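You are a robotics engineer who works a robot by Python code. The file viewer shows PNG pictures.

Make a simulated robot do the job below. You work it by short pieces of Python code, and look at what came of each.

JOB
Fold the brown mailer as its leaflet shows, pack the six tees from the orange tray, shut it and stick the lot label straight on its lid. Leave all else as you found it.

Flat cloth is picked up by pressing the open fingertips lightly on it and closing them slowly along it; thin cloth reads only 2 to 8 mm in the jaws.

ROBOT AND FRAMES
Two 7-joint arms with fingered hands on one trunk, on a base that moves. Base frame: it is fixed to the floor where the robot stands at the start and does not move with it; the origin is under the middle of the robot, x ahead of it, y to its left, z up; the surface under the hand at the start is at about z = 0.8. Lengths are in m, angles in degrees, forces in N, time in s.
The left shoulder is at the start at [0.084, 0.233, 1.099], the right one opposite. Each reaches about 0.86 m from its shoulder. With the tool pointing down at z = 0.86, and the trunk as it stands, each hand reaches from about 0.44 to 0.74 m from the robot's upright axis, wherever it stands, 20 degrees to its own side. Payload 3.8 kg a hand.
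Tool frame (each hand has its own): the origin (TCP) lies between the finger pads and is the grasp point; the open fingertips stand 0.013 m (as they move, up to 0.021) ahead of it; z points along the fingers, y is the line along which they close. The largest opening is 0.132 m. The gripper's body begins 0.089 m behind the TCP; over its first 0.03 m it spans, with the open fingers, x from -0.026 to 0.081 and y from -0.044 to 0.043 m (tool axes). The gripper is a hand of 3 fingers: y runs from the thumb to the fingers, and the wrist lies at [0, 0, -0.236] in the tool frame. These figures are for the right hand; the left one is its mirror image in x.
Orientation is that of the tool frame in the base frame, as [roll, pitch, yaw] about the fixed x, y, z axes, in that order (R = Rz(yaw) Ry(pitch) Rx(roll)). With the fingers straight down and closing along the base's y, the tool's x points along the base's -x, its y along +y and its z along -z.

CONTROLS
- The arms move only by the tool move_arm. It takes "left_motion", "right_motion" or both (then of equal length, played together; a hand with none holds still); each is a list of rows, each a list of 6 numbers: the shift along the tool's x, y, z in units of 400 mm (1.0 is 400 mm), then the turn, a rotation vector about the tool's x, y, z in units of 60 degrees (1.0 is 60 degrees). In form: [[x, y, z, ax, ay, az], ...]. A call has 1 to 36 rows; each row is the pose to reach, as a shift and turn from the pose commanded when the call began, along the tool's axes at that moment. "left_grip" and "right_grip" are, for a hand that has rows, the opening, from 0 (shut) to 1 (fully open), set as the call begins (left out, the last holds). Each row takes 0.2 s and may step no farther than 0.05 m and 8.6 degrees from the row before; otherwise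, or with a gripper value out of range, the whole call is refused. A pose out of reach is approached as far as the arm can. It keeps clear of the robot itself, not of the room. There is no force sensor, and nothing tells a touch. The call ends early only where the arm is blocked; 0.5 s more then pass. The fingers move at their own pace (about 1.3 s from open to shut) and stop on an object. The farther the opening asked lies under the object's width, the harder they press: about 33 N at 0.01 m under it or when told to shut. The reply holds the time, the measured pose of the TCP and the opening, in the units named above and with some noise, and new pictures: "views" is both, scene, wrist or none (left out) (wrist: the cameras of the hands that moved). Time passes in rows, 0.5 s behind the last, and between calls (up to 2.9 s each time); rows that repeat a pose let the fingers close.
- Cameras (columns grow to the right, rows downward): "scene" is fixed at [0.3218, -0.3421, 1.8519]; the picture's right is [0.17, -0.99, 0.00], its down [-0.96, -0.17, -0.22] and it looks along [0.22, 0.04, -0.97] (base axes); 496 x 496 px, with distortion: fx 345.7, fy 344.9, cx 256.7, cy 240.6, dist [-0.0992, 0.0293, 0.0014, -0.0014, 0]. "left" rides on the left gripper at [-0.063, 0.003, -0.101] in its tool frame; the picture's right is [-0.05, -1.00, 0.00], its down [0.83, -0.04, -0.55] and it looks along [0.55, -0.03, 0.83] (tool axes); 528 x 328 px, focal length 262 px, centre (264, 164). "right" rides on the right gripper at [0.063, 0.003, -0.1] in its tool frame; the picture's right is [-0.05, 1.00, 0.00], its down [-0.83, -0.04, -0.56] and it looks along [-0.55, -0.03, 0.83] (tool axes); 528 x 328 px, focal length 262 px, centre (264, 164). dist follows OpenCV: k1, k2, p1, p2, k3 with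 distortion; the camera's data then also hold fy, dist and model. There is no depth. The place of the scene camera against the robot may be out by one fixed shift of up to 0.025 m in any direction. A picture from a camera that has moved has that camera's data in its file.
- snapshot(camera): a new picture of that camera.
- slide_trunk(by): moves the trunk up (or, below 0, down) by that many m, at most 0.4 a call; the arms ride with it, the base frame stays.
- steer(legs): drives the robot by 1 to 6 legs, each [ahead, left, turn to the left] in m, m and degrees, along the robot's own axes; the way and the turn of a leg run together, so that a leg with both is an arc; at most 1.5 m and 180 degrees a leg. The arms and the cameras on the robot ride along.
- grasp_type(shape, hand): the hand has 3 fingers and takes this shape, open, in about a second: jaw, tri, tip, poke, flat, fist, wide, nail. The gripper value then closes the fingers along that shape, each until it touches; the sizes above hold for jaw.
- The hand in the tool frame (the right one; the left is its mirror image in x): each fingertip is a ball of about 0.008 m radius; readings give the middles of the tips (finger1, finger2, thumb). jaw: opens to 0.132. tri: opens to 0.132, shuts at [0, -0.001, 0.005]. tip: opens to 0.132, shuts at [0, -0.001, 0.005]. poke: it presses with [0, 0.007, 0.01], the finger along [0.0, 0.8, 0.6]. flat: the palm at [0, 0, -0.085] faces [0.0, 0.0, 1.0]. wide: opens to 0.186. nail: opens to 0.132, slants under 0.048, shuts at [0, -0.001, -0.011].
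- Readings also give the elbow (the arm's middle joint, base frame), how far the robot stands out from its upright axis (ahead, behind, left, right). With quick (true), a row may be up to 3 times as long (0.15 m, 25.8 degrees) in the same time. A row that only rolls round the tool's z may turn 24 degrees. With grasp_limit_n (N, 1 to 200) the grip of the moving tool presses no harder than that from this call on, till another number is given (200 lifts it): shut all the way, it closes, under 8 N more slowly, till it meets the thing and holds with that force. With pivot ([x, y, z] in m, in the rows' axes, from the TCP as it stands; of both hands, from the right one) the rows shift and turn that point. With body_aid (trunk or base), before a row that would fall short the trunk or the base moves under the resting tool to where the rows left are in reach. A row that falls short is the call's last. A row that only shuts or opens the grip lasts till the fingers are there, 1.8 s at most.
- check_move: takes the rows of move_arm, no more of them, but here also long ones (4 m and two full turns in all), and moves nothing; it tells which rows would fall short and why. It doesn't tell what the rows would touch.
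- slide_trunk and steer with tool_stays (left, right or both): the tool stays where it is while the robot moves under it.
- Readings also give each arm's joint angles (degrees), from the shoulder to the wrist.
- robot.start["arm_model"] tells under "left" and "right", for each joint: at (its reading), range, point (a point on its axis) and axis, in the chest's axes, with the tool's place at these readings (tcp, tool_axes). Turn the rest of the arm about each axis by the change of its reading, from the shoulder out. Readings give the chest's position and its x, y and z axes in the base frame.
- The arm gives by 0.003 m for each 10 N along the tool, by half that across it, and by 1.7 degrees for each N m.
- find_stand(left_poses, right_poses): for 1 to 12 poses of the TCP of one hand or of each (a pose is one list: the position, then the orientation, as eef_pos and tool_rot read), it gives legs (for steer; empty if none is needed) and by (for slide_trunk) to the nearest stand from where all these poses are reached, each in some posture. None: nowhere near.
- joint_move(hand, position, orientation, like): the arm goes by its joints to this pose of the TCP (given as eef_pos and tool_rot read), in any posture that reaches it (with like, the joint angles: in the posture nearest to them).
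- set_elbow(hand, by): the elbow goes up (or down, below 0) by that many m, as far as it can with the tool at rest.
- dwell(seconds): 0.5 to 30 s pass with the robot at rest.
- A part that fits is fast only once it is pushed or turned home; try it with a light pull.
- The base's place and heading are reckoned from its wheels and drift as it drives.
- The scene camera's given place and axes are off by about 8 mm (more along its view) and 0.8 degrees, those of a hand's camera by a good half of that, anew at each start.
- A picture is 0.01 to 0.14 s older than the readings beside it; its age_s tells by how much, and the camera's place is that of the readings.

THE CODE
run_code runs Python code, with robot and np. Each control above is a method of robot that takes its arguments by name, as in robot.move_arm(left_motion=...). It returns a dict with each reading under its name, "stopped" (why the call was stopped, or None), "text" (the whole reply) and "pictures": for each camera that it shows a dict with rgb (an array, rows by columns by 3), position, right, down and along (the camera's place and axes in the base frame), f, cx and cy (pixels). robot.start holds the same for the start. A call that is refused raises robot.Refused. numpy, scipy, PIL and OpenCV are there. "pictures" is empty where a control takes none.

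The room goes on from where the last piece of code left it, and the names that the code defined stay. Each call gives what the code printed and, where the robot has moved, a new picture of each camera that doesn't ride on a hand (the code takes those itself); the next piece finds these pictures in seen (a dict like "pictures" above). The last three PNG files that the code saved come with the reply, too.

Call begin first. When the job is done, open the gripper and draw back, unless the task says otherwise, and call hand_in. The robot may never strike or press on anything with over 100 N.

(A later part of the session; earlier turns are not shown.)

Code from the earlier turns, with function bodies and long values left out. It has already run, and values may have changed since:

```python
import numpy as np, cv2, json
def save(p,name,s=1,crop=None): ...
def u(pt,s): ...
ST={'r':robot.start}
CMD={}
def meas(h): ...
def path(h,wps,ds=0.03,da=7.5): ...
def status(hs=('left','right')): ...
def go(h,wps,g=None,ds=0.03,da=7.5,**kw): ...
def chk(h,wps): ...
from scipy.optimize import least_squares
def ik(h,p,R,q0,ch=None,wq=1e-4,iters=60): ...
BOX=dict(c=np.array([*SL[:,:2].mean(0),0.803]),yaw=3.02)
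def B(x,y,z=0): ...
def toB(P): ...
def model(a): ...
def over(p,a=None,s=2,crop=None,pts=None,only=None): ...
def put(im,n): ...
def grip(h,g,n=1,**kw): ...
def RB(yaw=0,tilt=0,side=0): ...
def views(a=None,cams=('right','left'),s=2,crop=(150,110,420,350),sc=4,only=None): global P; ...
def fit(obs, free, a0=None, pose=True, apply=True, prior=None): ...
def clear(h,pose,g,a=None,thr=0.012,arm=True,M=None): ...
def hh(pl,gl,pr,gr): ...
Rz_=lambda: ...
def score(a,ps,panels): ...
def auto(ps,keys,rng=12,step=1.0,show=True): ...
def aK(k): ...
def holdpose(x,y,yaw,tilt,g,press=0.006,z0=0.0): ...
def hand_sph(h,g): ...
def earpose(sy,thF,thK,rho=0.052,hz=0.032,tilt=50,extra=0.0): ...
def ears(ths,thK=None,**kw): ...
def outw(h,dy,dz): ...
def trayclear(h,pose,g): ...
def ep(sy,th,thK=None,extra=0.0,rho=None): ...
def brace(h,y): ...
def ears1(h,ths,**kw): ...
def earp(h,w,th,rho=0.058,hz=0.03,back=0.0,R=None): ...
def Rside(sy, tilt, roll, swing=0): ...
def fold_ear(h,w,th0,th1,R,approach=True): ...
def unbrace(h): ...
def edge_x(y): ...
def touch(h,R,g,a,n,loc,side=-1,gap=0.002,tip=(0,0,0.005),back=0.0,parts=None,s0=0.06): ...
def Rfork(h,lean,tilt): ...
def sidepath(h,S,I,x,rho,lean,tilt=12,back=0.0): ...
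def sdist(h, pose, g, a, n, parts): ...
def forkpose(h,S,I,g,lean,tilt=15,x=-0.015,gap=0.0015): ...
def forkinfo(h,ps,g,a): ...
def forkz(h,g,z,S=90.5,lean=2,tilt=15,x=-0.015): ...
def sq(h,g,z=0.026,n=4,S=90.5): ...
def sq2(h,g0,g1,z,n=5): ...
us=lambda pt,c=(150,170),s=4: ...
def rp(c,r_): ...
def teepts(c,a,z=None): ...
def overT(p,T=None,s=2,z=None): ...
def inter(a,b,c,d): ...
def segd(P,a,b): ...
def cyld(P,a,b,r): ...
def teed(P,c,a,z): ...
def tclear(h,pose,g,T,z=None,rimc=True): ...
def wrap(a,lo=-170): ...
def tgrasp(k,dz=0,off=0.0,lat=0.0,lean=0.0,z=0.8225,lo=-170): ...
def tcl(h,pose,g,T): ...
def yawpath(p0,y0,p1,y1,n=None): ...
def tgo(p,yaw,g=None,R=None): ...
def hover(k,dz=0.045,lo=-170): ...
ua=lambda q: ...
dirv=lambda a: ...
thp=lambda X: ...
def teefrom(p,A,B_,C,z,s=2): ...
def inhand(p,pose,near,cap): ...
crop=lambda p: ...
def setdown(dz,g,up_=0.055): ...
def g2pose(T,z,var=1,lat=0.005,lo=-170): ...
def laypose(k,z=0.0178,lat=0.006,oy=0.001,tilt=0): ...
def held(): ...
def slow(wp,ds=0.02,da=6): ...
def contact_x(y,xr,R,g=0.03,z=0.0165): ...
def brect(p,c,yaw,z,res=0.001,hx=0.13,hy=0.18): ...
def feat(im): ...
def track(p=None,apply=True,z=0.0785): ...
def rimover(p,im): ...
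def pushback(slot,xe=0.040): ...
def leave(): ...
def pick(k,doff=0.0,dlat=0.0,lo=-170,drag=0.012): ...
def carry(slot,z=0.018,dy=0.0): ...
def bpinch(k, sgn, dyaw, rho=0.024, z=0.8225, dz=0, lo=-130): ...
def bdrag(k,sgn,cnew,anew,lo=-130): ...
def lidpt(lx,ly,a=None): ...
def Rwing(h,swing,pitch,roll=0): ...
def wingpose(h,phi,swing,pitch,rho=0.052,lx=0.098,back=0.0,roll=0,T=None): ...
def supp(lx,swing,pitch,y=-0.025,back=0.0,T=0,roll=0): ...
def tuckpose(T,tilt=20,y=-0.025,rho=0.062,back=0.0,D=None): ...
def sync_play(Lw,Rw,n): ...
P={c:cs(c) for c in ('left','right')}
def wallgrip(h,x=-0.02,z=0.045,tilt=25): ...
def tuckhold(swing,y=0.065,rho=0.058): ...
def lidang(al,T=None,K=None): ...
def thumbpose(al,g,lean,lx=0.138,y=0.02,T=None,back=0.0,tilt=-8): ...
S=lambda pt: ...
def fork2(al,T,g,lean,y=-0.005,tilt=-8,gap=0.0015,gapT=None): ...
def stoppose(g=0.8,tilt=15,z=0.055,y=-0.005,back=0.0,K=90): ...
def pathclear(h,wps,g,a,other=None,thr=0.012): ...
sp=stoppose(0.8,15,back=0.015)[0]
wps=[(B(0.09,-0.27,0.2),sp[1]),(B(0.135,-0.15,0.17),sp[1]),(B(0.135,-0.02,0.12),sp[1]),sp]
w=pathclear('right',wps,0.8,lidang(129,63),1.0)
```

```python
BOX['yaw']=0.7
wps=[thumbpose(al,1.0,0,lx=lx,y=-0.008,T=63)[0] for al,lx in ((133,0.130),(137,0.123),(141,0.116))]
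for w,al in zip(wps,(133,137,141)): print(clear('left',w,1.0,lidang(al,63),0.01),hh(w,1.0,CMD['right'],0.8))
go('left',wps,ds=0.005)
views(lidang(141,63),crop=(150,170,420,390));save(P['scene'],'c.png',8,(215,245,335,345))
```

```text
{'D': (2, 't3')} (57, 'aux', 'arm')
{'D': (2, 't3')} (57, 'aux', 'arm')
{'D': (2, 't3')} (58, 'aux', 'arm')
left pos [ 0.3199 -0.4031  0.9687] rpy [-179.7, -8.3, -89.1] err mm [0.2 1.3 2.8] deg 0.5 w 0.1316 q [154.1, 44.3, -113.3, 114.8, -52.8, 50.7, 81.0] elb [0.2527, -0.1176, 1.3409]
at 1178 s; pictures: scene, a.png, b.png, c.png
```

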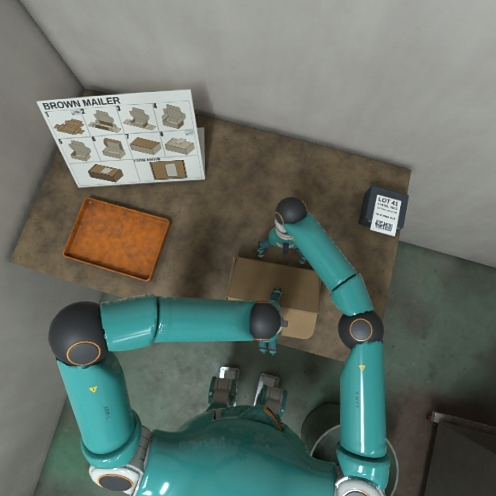

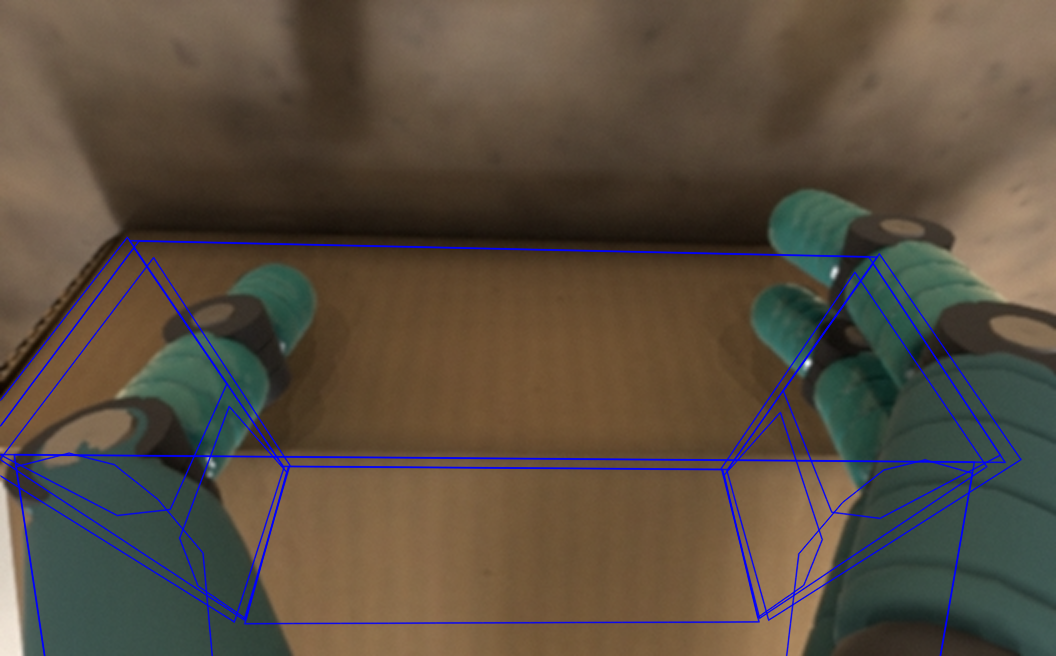

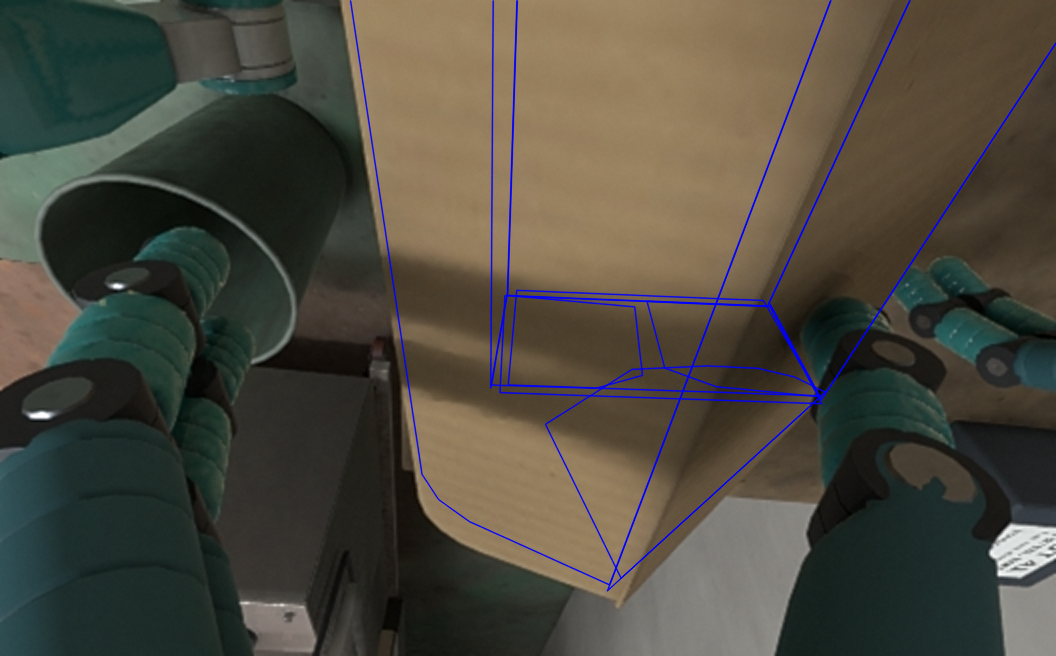

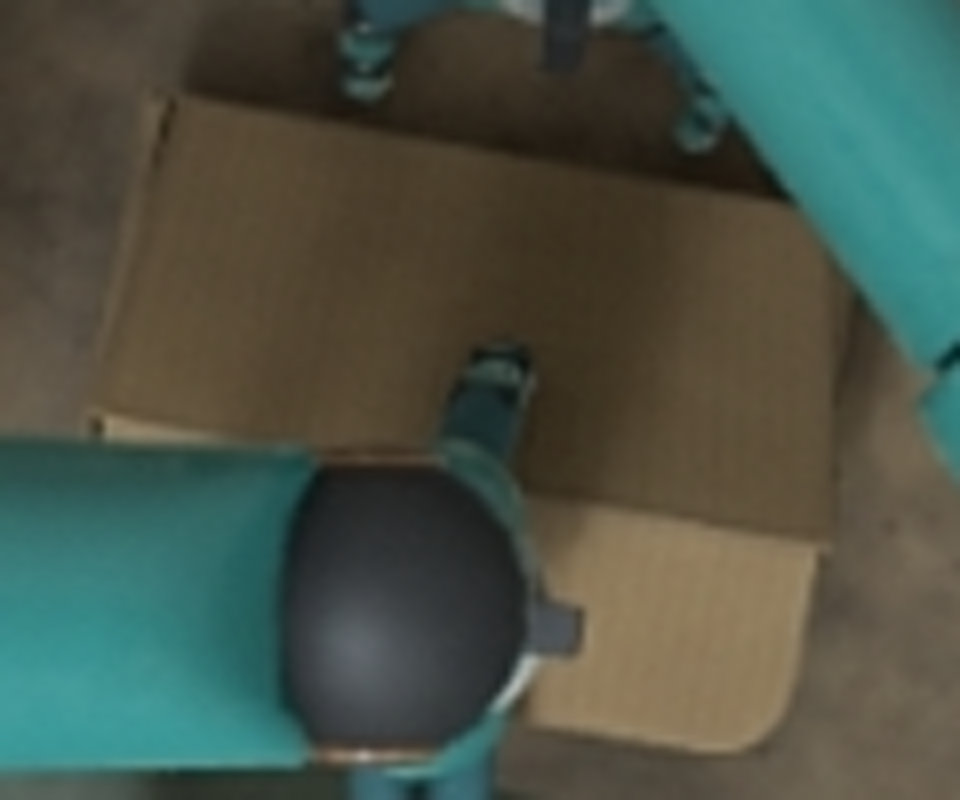

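```python
go('right',[stoppose(0.8,15,back=0.002)[0]],ds=0.005)
wps=[thumbpose(al,1.0,0,lx=lx,y=-0.008,T=63)[0] for al,lx in ((145,0.111),(149,0.106))]
for w,al in zip(wps,(145,149)): print(clear('left',w,1.0,lidang(al,63),0.01),hh(w,1.0,CMD['right'],0.8))
go('left',wps,ds=0.004)
views(lidang(148,63),crop=(150,170,420,390))
```

```text
right pos [ 0.4977 -0.4001  0.8578] rpy [179.9, 14.9, 6.3] err mm [ 0.3 -0.3 -0.2] deg 0.1 w 0.103 q [115.2, 25.3, -89.8, 49.4, -67.7, 92.1, -49.4] elb [0.3359, -0.5942, 1.127]
{'D': (2, 't3')} (68, 'aux', 'arm')
{'D': (2, 't3')} (69, 'aux', 'arm')
left pos [ 0.3189 -0.4046  0.9488] rpy [-179.6, -8.3, -89.1] err mm [ 1.  -0.2  0.6] deg 0.6 w 0.1319 q [153.0, 43.0, -114.6, 115.8, -54.9, 48.1, 82.7] elb [0.2543, -0.1213, 1.3339]
at 1180 s; pictures: scene, a.png, b.png, c.png
```

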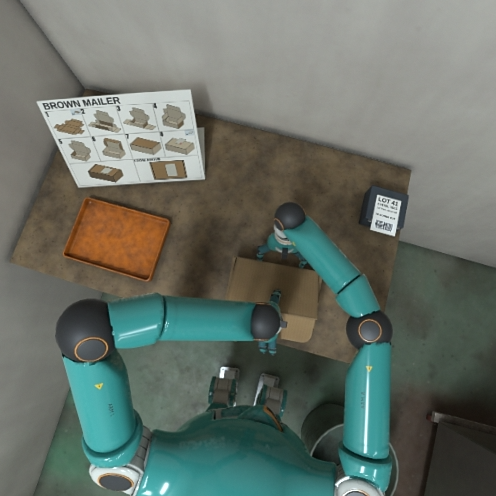

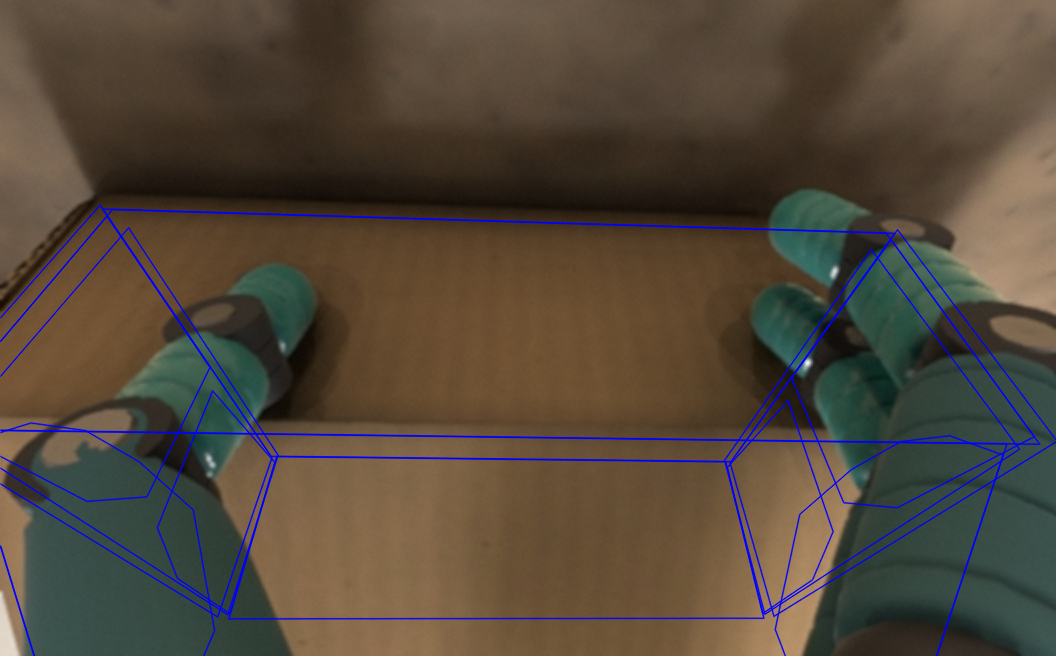

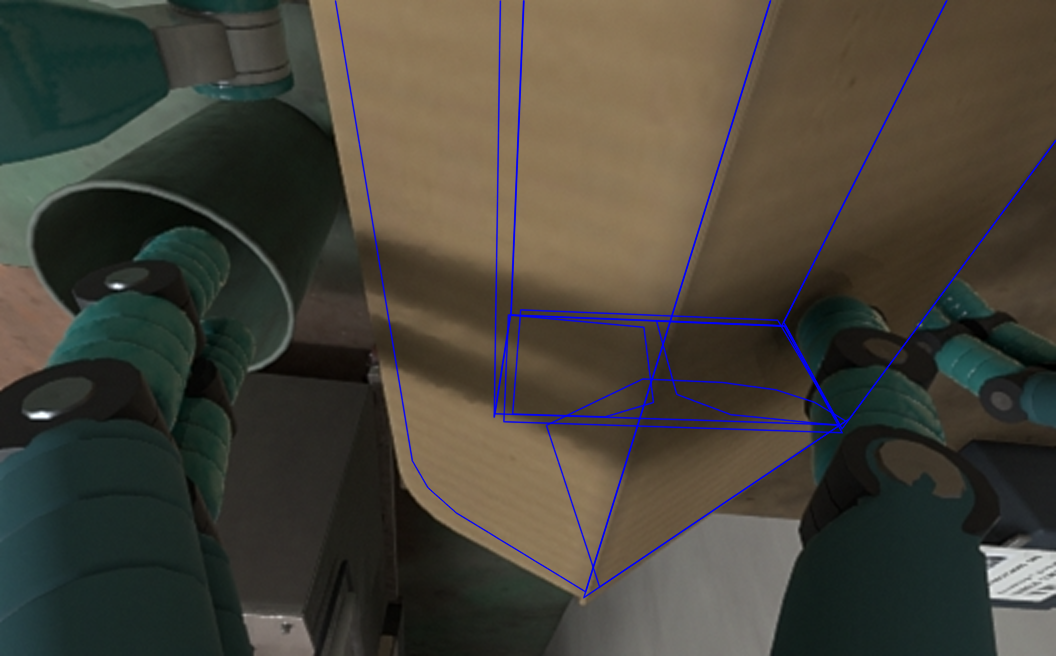

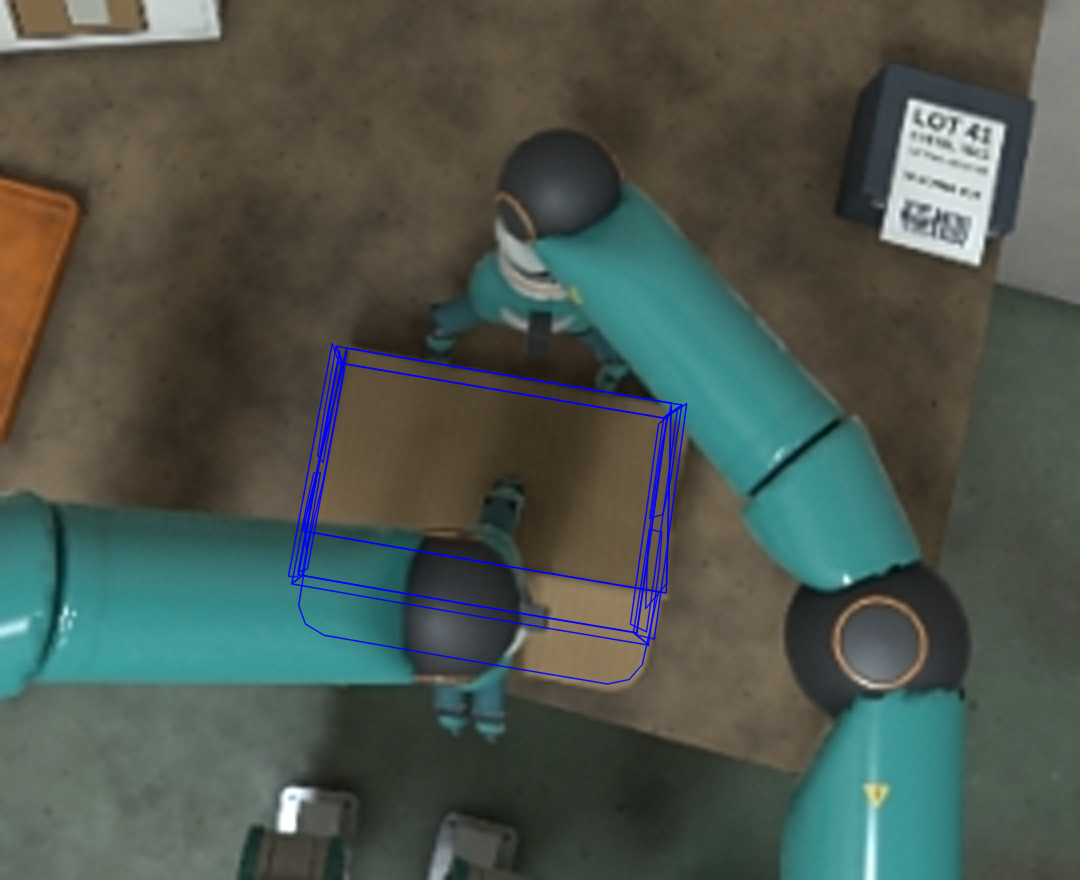

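```python
BOX['c']=BOX['c']+[0.0015,0,0]
for g in (0.93,0.86,0.79,0.73):
    q=thumbpose(148.5,g,0,lx=0.106,y=-0.008,T=59)[0]
    go('left',[q],g=g,ds=0.008,quiet=True)
    print(g,ST['r']['left_width'],clear('left',q,g,lidang(148.5,59),0.012))
status(['left']);print(ST['r']['left_fingertips'])
views(lidang(148,59),crop=(150,170,420,390))
```

```text
0.93 0.1312 {'D': (2, 't3')}
0.86 0.1259 {'D': (2, 't3'), 'T': (12, 'f3')}
0.79 0.1186 {'D': (2, 't3'), 'T': (6, 'f3')}
0.73 0.1099 {'D': (2, 't3'), 'T': (2, 'f3')}
left pos [ 0.3373 -0.4031  0.9498] rpy [-179.8, -8.4, -89.1] err mm [-0.5  1.1  0.9] deg 0.5 w 0.1099 q [151.0, 43.2, -114.2, 111.9, -54.2, 50.2, 79.2] elb [0.2629, -0.1181, 1.3257]
[[-0.0121, 0.061, 0.0063], [0.0121, 0.0599, 0.0067], [0.0001, -0.0614, 0.0045]]
at 1183 s; pictures: scene, a.png, b.png, c.png
```

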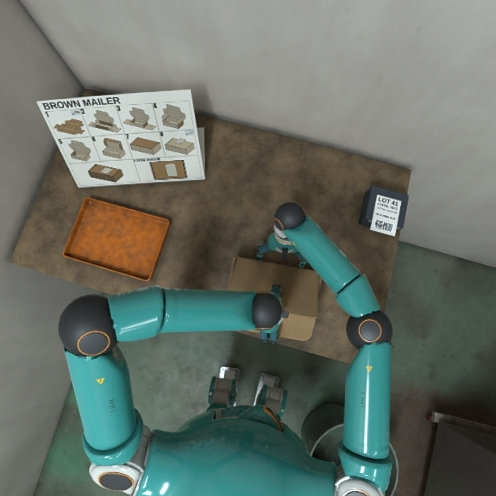

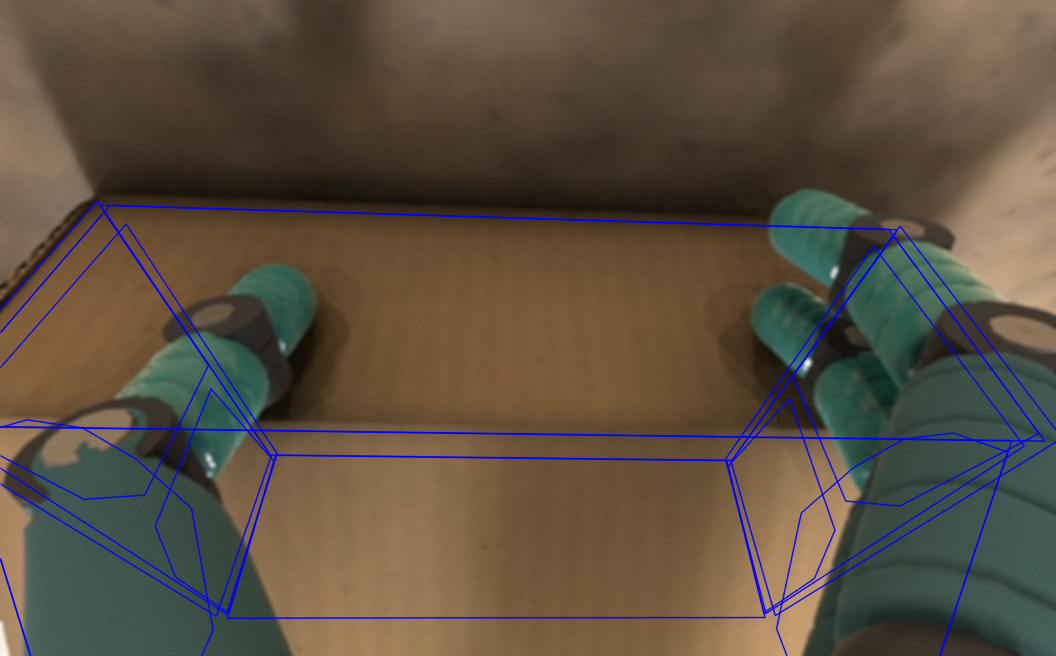

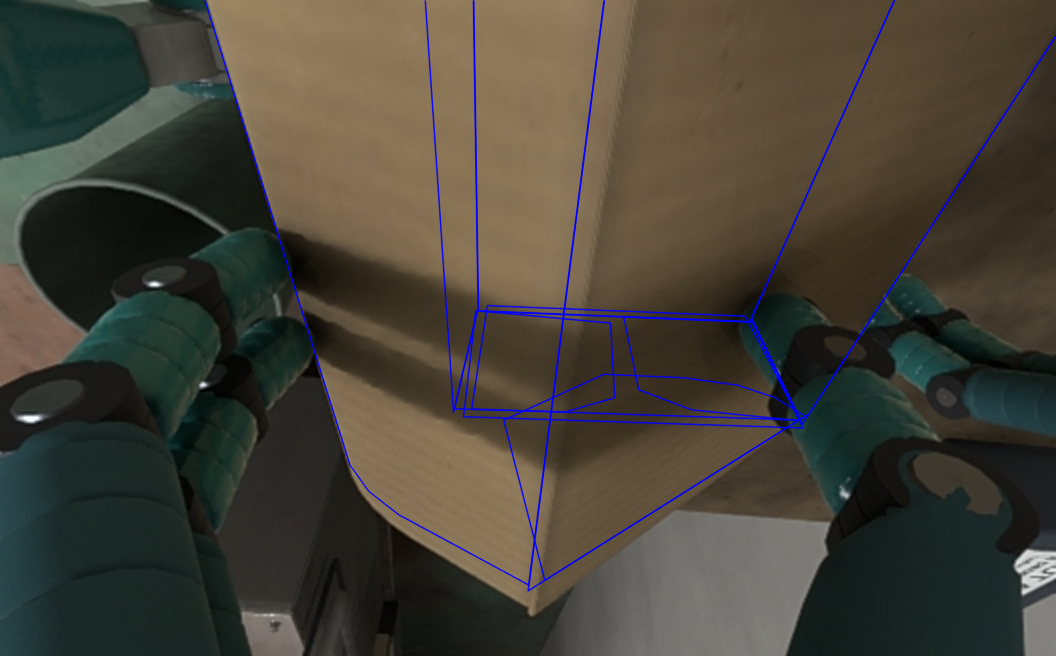

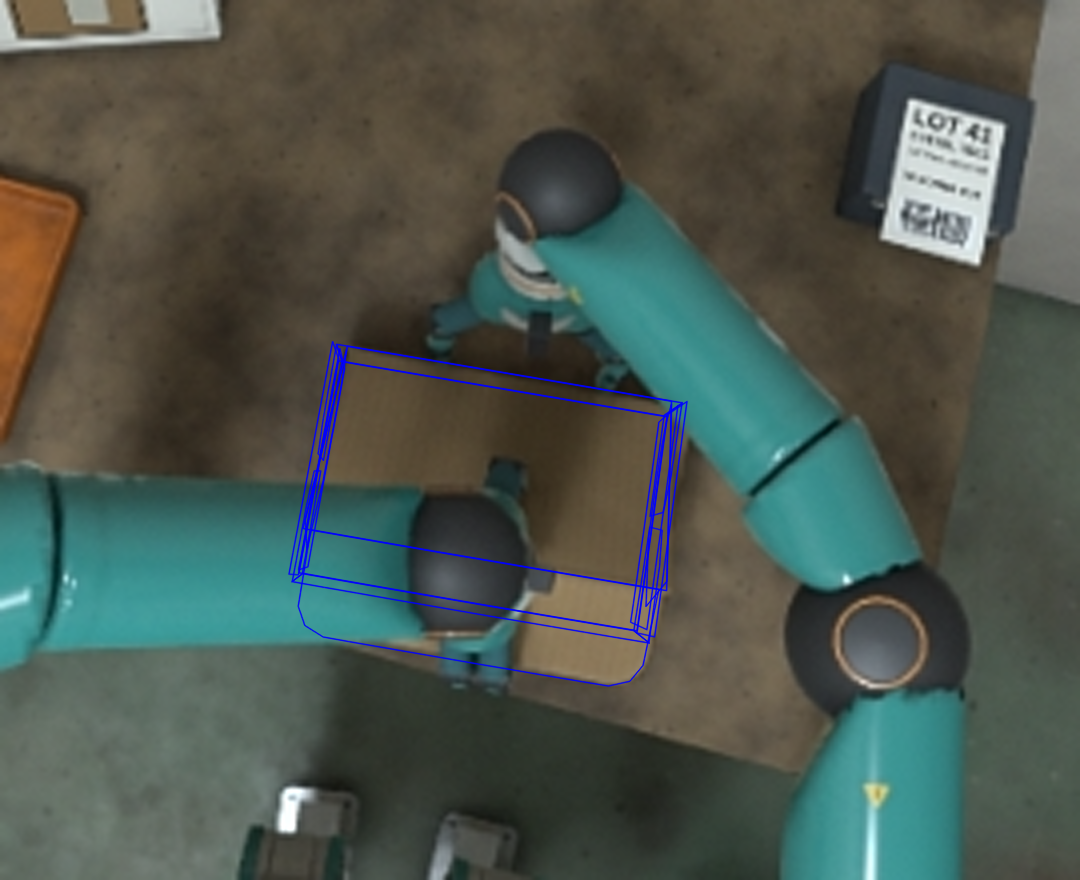

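```python
r=robot.snapshot(camera='left');print({k:v for k,v in r.items() if k.startswith('left')})
views(None);save(P['left'],'b.png',2)
pl=P['left']
```

```text
{}
at 1183 s; pictures: a.png, c.png, b.png
```

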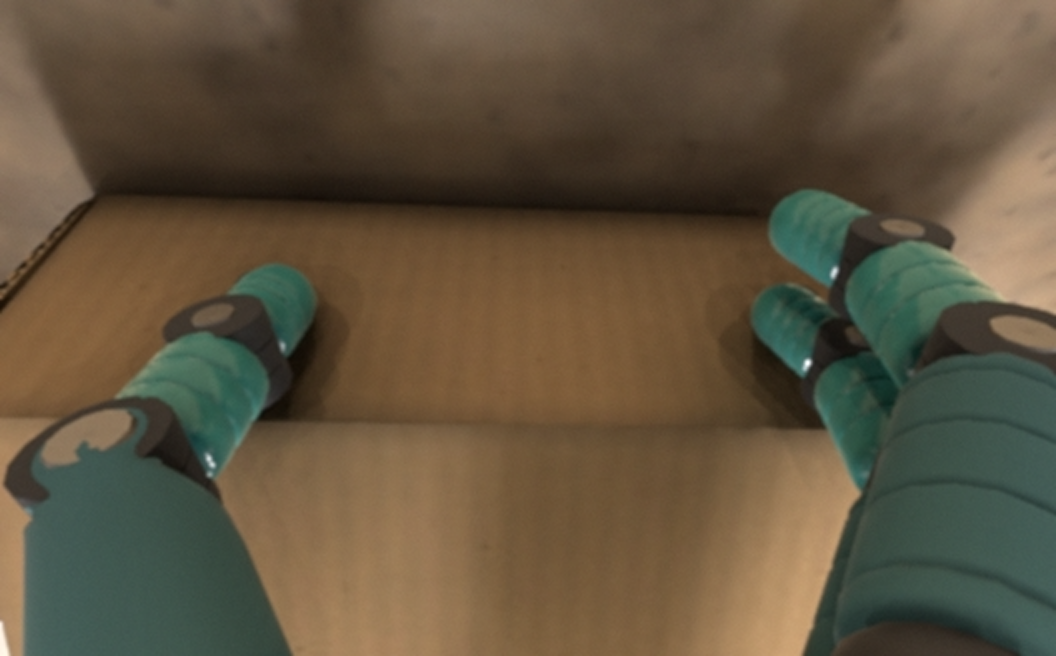

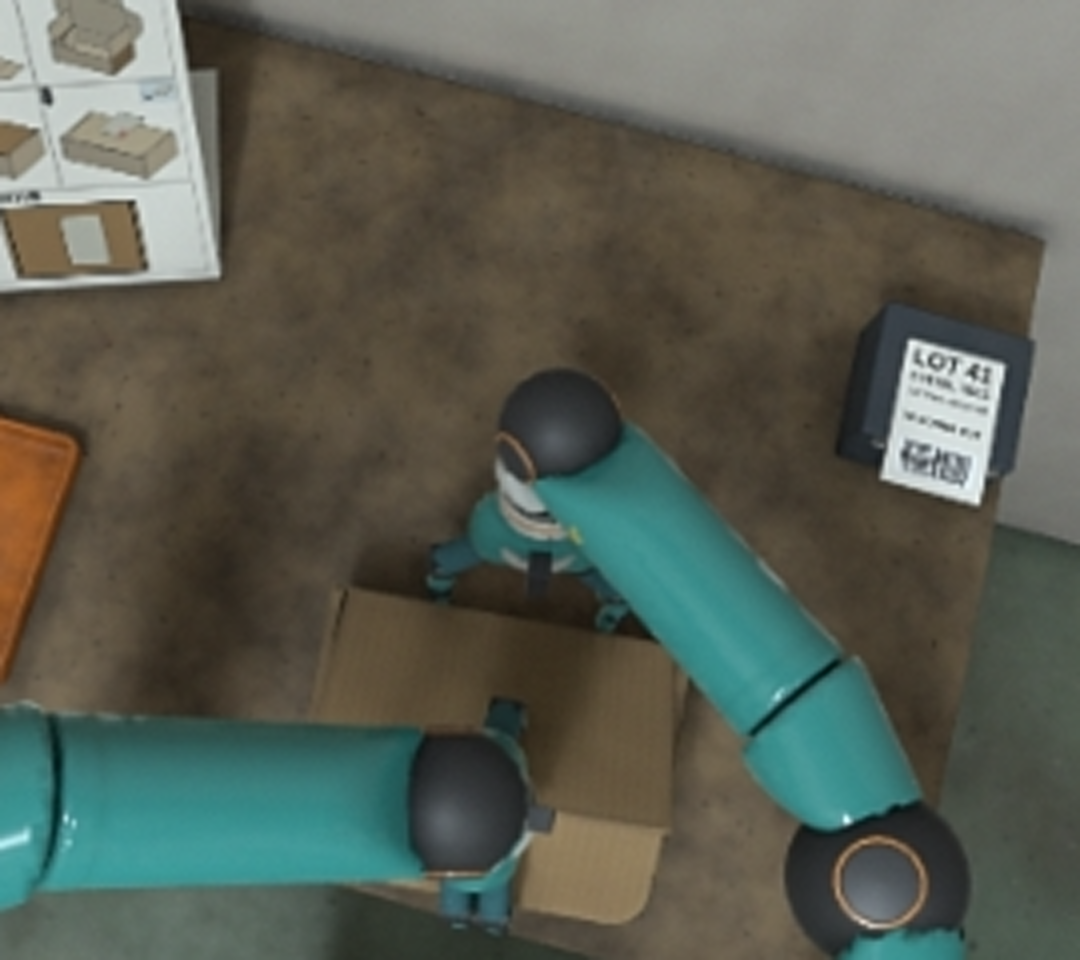

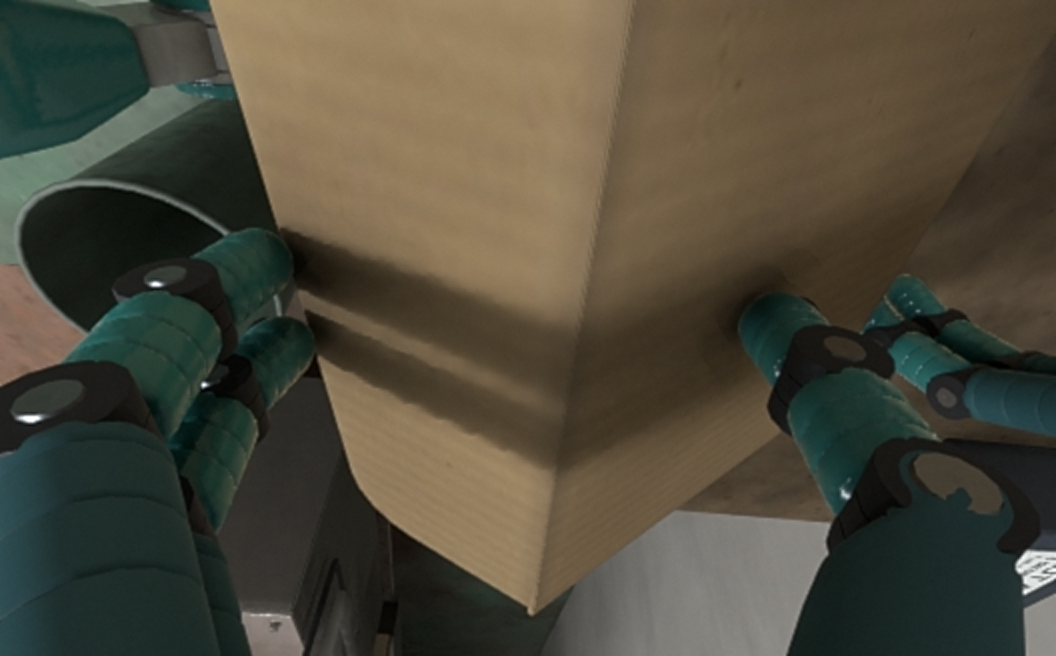

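```python
def thp(al,g,lean,lx,T=59): return thumbpose(al,g,lean,lx=lx,y=-0.008,T=T)[0]
q=thp(148.5,0.82,6,0.108);print(clear('left',q,0.82,lidang(148,59),0.02),hh(q,0.82,CMD['right'],0.8))
q2=thp(148.5,0.66,6,0.108);print(clear('left',q2,0.66,lidang(148,59),0.02),hh(q2,0.66,CMD['right'],0.8))
if hh(q,0.82,CMD['right'],0.8)[0]>20:
    go('left',[q],g=0.82,ds=0.005,da=2)
    grip('left',0.82,2)
    views(lidang(148,59),crop=(150,170,420,390))
```

```text
{'D': (1, 't3'), 'T': (19, 'f3')} (52, 'aux', 'arm')
{'D': (1, 't3'), 'T': (8, 'f3')} (46, 'aux', 'arm')
left pos [ 0.3317 -0.4024  0.9581] rpy [174.2, -8.1, -89.2] err mm [0.8 1.  1.6] deg 0.3 w 0.1067 q [147.9, 44.0, -111.0, 108.1, -48.3, 56.0, 73.3] elb [0.2713, -0.1069, 1.3124]
left g 0.82 w 0.1052 [[-0.0123, 0.0601, 0.0063], [0.012, 0.0575, 0.0074], [-0.0001, -0.0597, 0.0049]]
at 1185 s; pictures: scene, a.png, b.png, c.png
```

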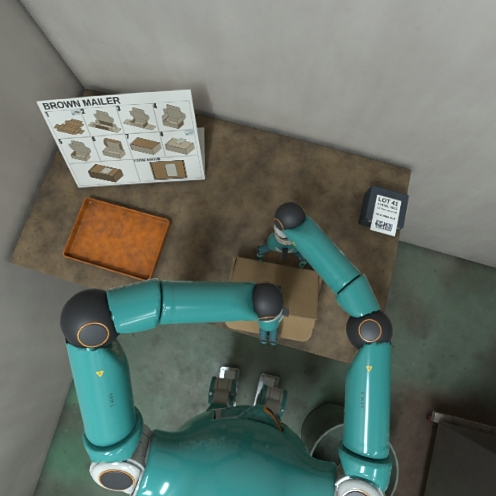

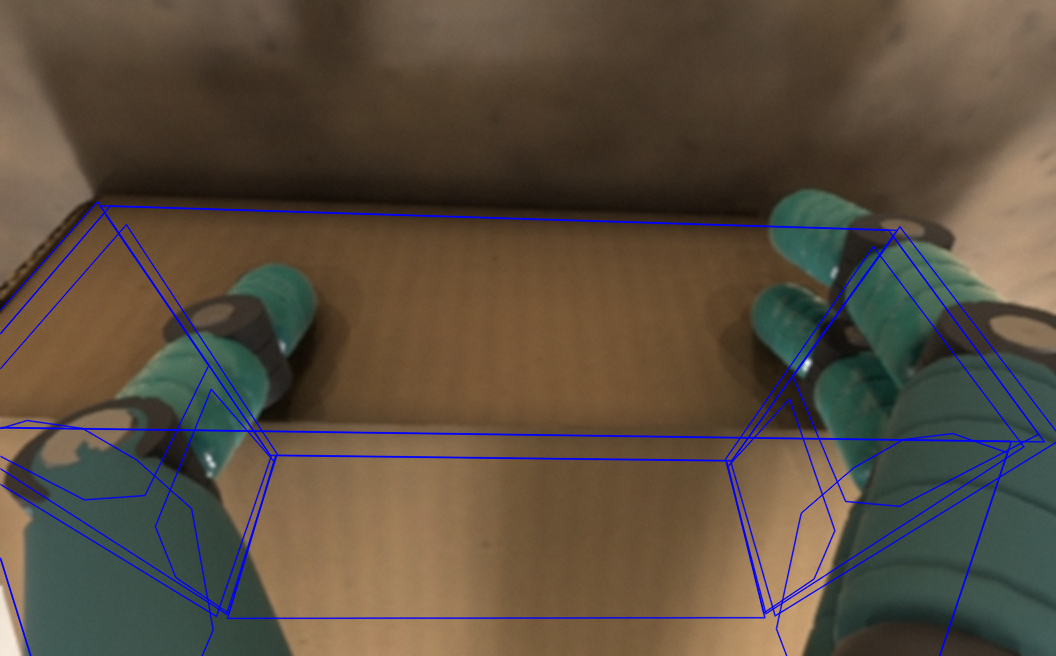

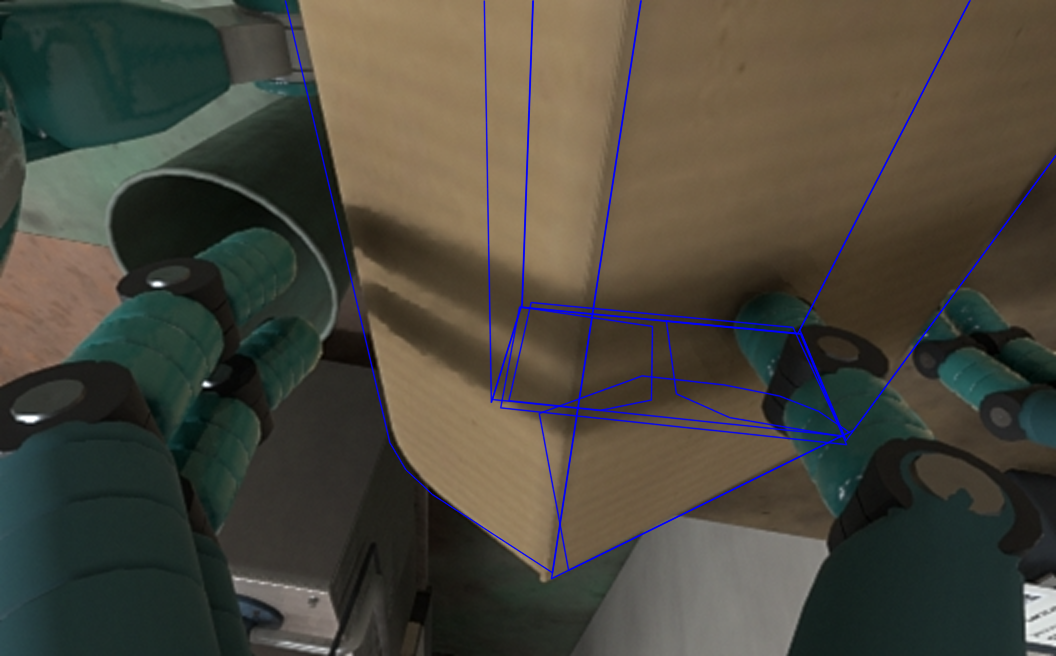

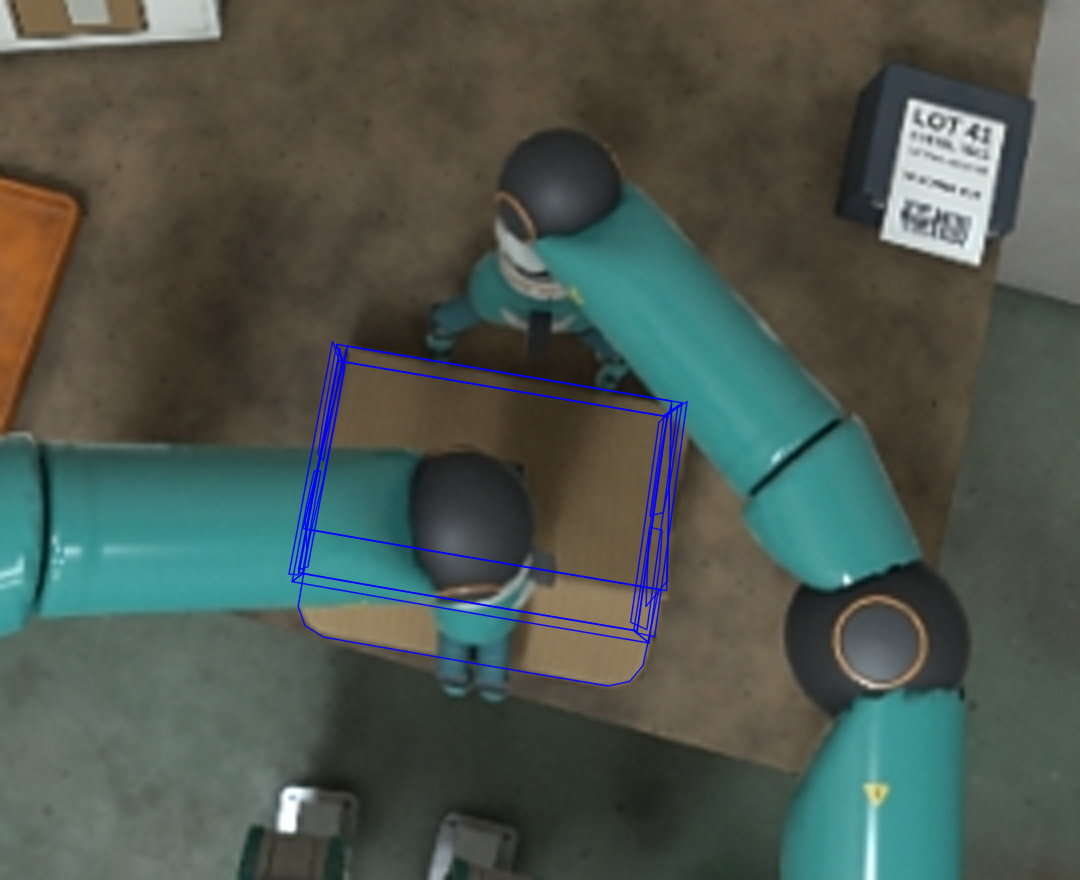

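```python
def forkfix(al,T,lx=0.108,rho=0.055):
    def rs(x):
        _,_,lf,lt,_=fork2(al,T,x[0],x[1],y=-0.008);return [(lf-rho)*1000,(lt-lx)*1000]
    s=least_squares(rs,[0.55,-5],x_scale=[0.01,1]);g,lean=s.x
    return fork2(al,T,g,lean,y=-0.008)[0],g,lean
for T in (59,67,75,85,95,103):
    q,g,lean=forkfix(148.5,T);print(T,round(g,3),round(lean,1),np.round(toB(q[0]),4),clear('left',q,g,lidang(148.5,T),0.008),hh(q,g,CMD['right'],0.8))
for g in (0.75,0.68):
    grip('left',g,1);go('left',[thp(148.5,g,5,0.108)],ds=0.005,quiet=True);grip('left',g,1)
for T in (59,67,75):
    q,g,lean=forkfix(148.5,T);go('left',[q],g=g,ds=0.004,da=1.5,quiet=True);grip('left',g,2)
status()
views(lidang(148.5,75),crop=(150,170,420,390))
```

```text
59 0.64 2.0 [-0.0567 -0.008   0.1487] {'D': (2, 't3'), 'T': (2, 'f3')} (50, 'aux', 'arm')
67 0.62 -2.3 [-0.0557 -0.008   0.145 ] {'D': (2, 't3'), 'T': (1, 'f3')} (56, 't1', 'aux')
75 0.596 -6.6 [-0.0541 -0.008   0.1414] {'D': (2, 't3'), 'T': (2, 'f3')} (58, 't1', 'aux')
85 0.561 -12.0 [-0.0515 -0.008   0.1373] {'D': (2, 't3'), 'T': (2, 'f3')} (61, 't1', 'aux')
95 0.521 -17.5 [-0.0482 -0.008   0.1338] {'D': (1, 't3'), 'T': (2, 'f3')} (64, 't1', 'aux')
103 0.485 -21.9 [-0.0452 -0.008   0.1315] {'D': (2, 't3'), 'T': (2, 'f3')} (66, 't1', 'aux')
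left g 0.75 w 0.093 [[-0.0116, 0.0549, 0.0052], [0.0122, 0.0559, 0.006], [-0.0003, -0.0588, 0.0041]]
left g 0.75 w 0.0991 [[-0.0116, 0.0568, 0.0053], [0.0124, 0.057, 0.0044], [0.0002, -0.0585, 0.0035]]
left g 0.68 w 0.0886 [[-0.0123, 0.0521, 0.0055], [0.0121, 0.0521, 0.0053], [-0.0001, -0.0525, 0.0041]]
left g 0.68 w 0.0874 [[-0.0123, 0.0521, 0.0055], [0.0121, 0.0521, 0.0053], [0.0002, -0.0533, 0.0053]]
left g 0.6402837743339914 w 0.0842 [[-0.0124, 0.0502, 0.0055], [0.0117, 0.0496, 0.0046], [0.0004, -0.0521, 0.0041]]
left g 0.6201578873739942 w 0.0729 [[-0.0121, 0.0461, 0.0047], [0.0116, 0.0429, 0.0054], [0.0005, -0.045, 0.0047]]
left g 0.5962724703061248 w 0.0783 [[-0.0123, 0.0489, 0.0056], [0.0127, 0.0472, 0.0046], [0.0008, -0.0483, 0.0032]]
left pos [ 0.3455 -0.4026  0.944 ] rpy [-173.3, -8.2, -89.2] err mm [ 0.7  2.1 -0.4] deg 0.2 w 0.0783 q [153.5, 41.7, -116.6, 115.6, -62.7, 45.6, 87.6] elb [0.2566, -0.1262, 1.3384]
right pos [ 0.4976 -0.4007  0.8579] rpy [179.9, 14.9, 6.3] err mm [ 0.2 -0.9 -0.1] deg 0.1 w 0.103 q [115.0, 25.3, -89.8, 49.5, -67.6, 92.0, -49.4] elb [0.338, -0.5942, 1.1275]
at 1197 s; pictures: scene, a.png, b.png, c.png
```

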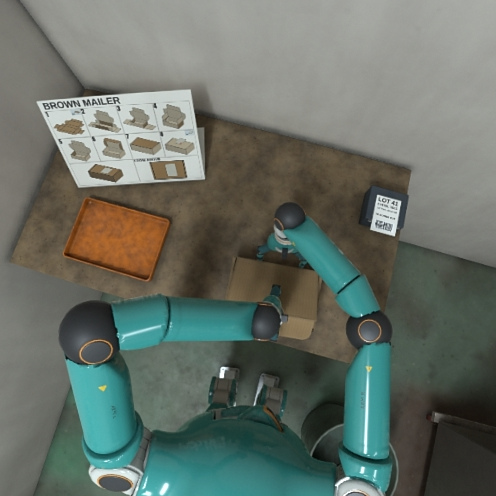

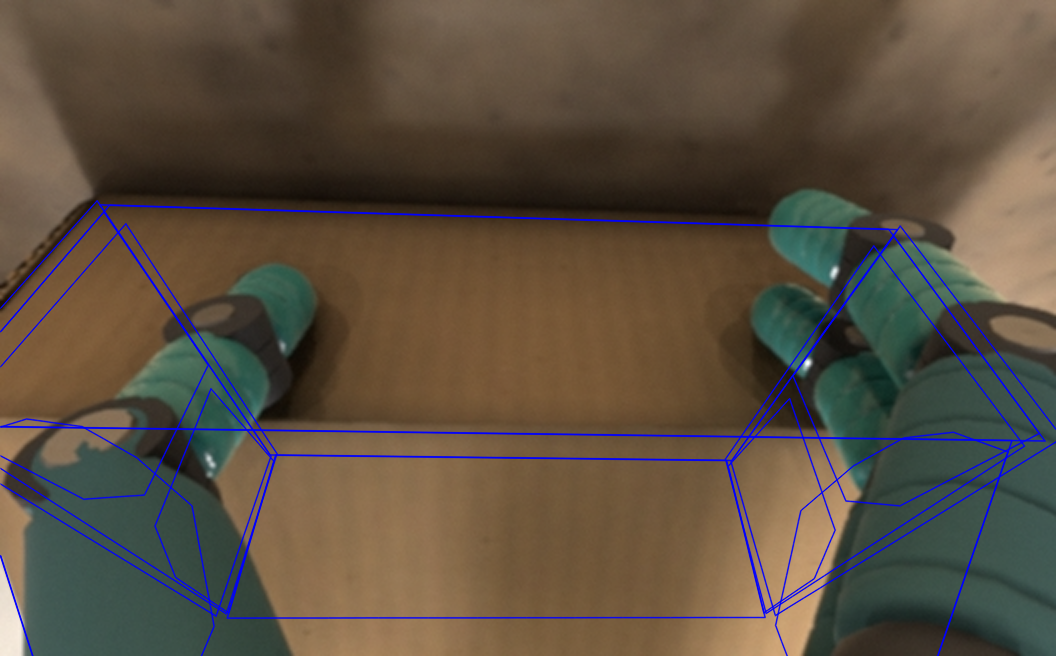

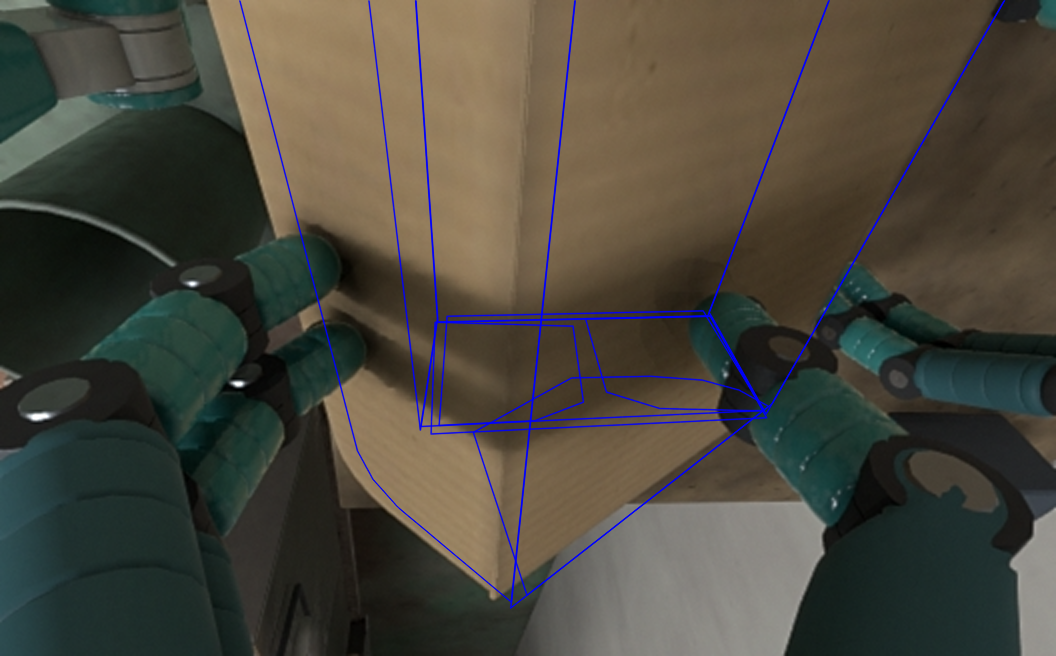

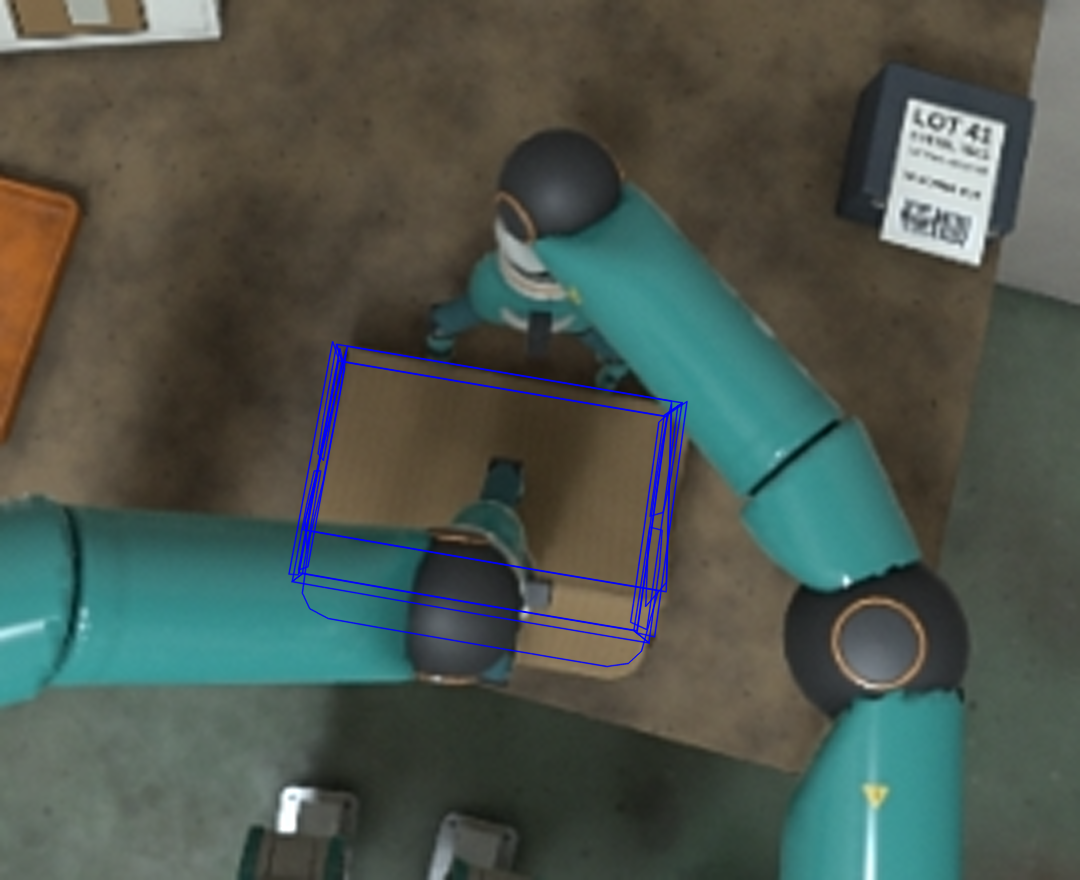

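```python
pl=P['left'];ps=P['scene']
o2=[(pl,u((527,5),2),'T',(0,1)),(pl,u((512,350),2),'T',(0,1)),(pl,u((494,597),2),'D',3),(pl,u((210,3),2),'T',(4,5)),(pl,u((272,225),2),'T',(4,5)),(pl,u((340,450),2),'T',(4,5)),(ps,us((590,678)),'T',(4,5)),(ps,us((663,603)),'D',3)]
a=fit(o2,['D','T'],a0=lidang(152,66),pose=False,apply=False)
def tipsloc(a):
    r=ST['r'];p,R=meas('left');M=model(a);o=[]
    for t,n in zip(r['left_fingertips'],('T','T','D')):
        q=toB(p+R@np.array(t));o.append(np.round(M['_'+n][0].T@(q-M['_'+n][1]),4))
    return o
print(tipsloc(a), model(a)['T'][4])
put(over(pl,a),'b.png')
```

```text
{'D': np.float64(61.4), 'T': np.float64(68.5)} box [ 0.3988 -0.396   0.803 ] 0.7 res [-2.2  0.2  1.7 -4.6 -0.8  0.6  0.2  0.9 -0.  -1.4]
[array([ 0.0506,  0.0045, -0.0082]), array([ 0.0463, -0.02  , -0.0108]), array([ 0.1071, -0.0063, -0.0156])] [-0.114   0.094   0.1068]
at 1197 s; pictures: b.png
```

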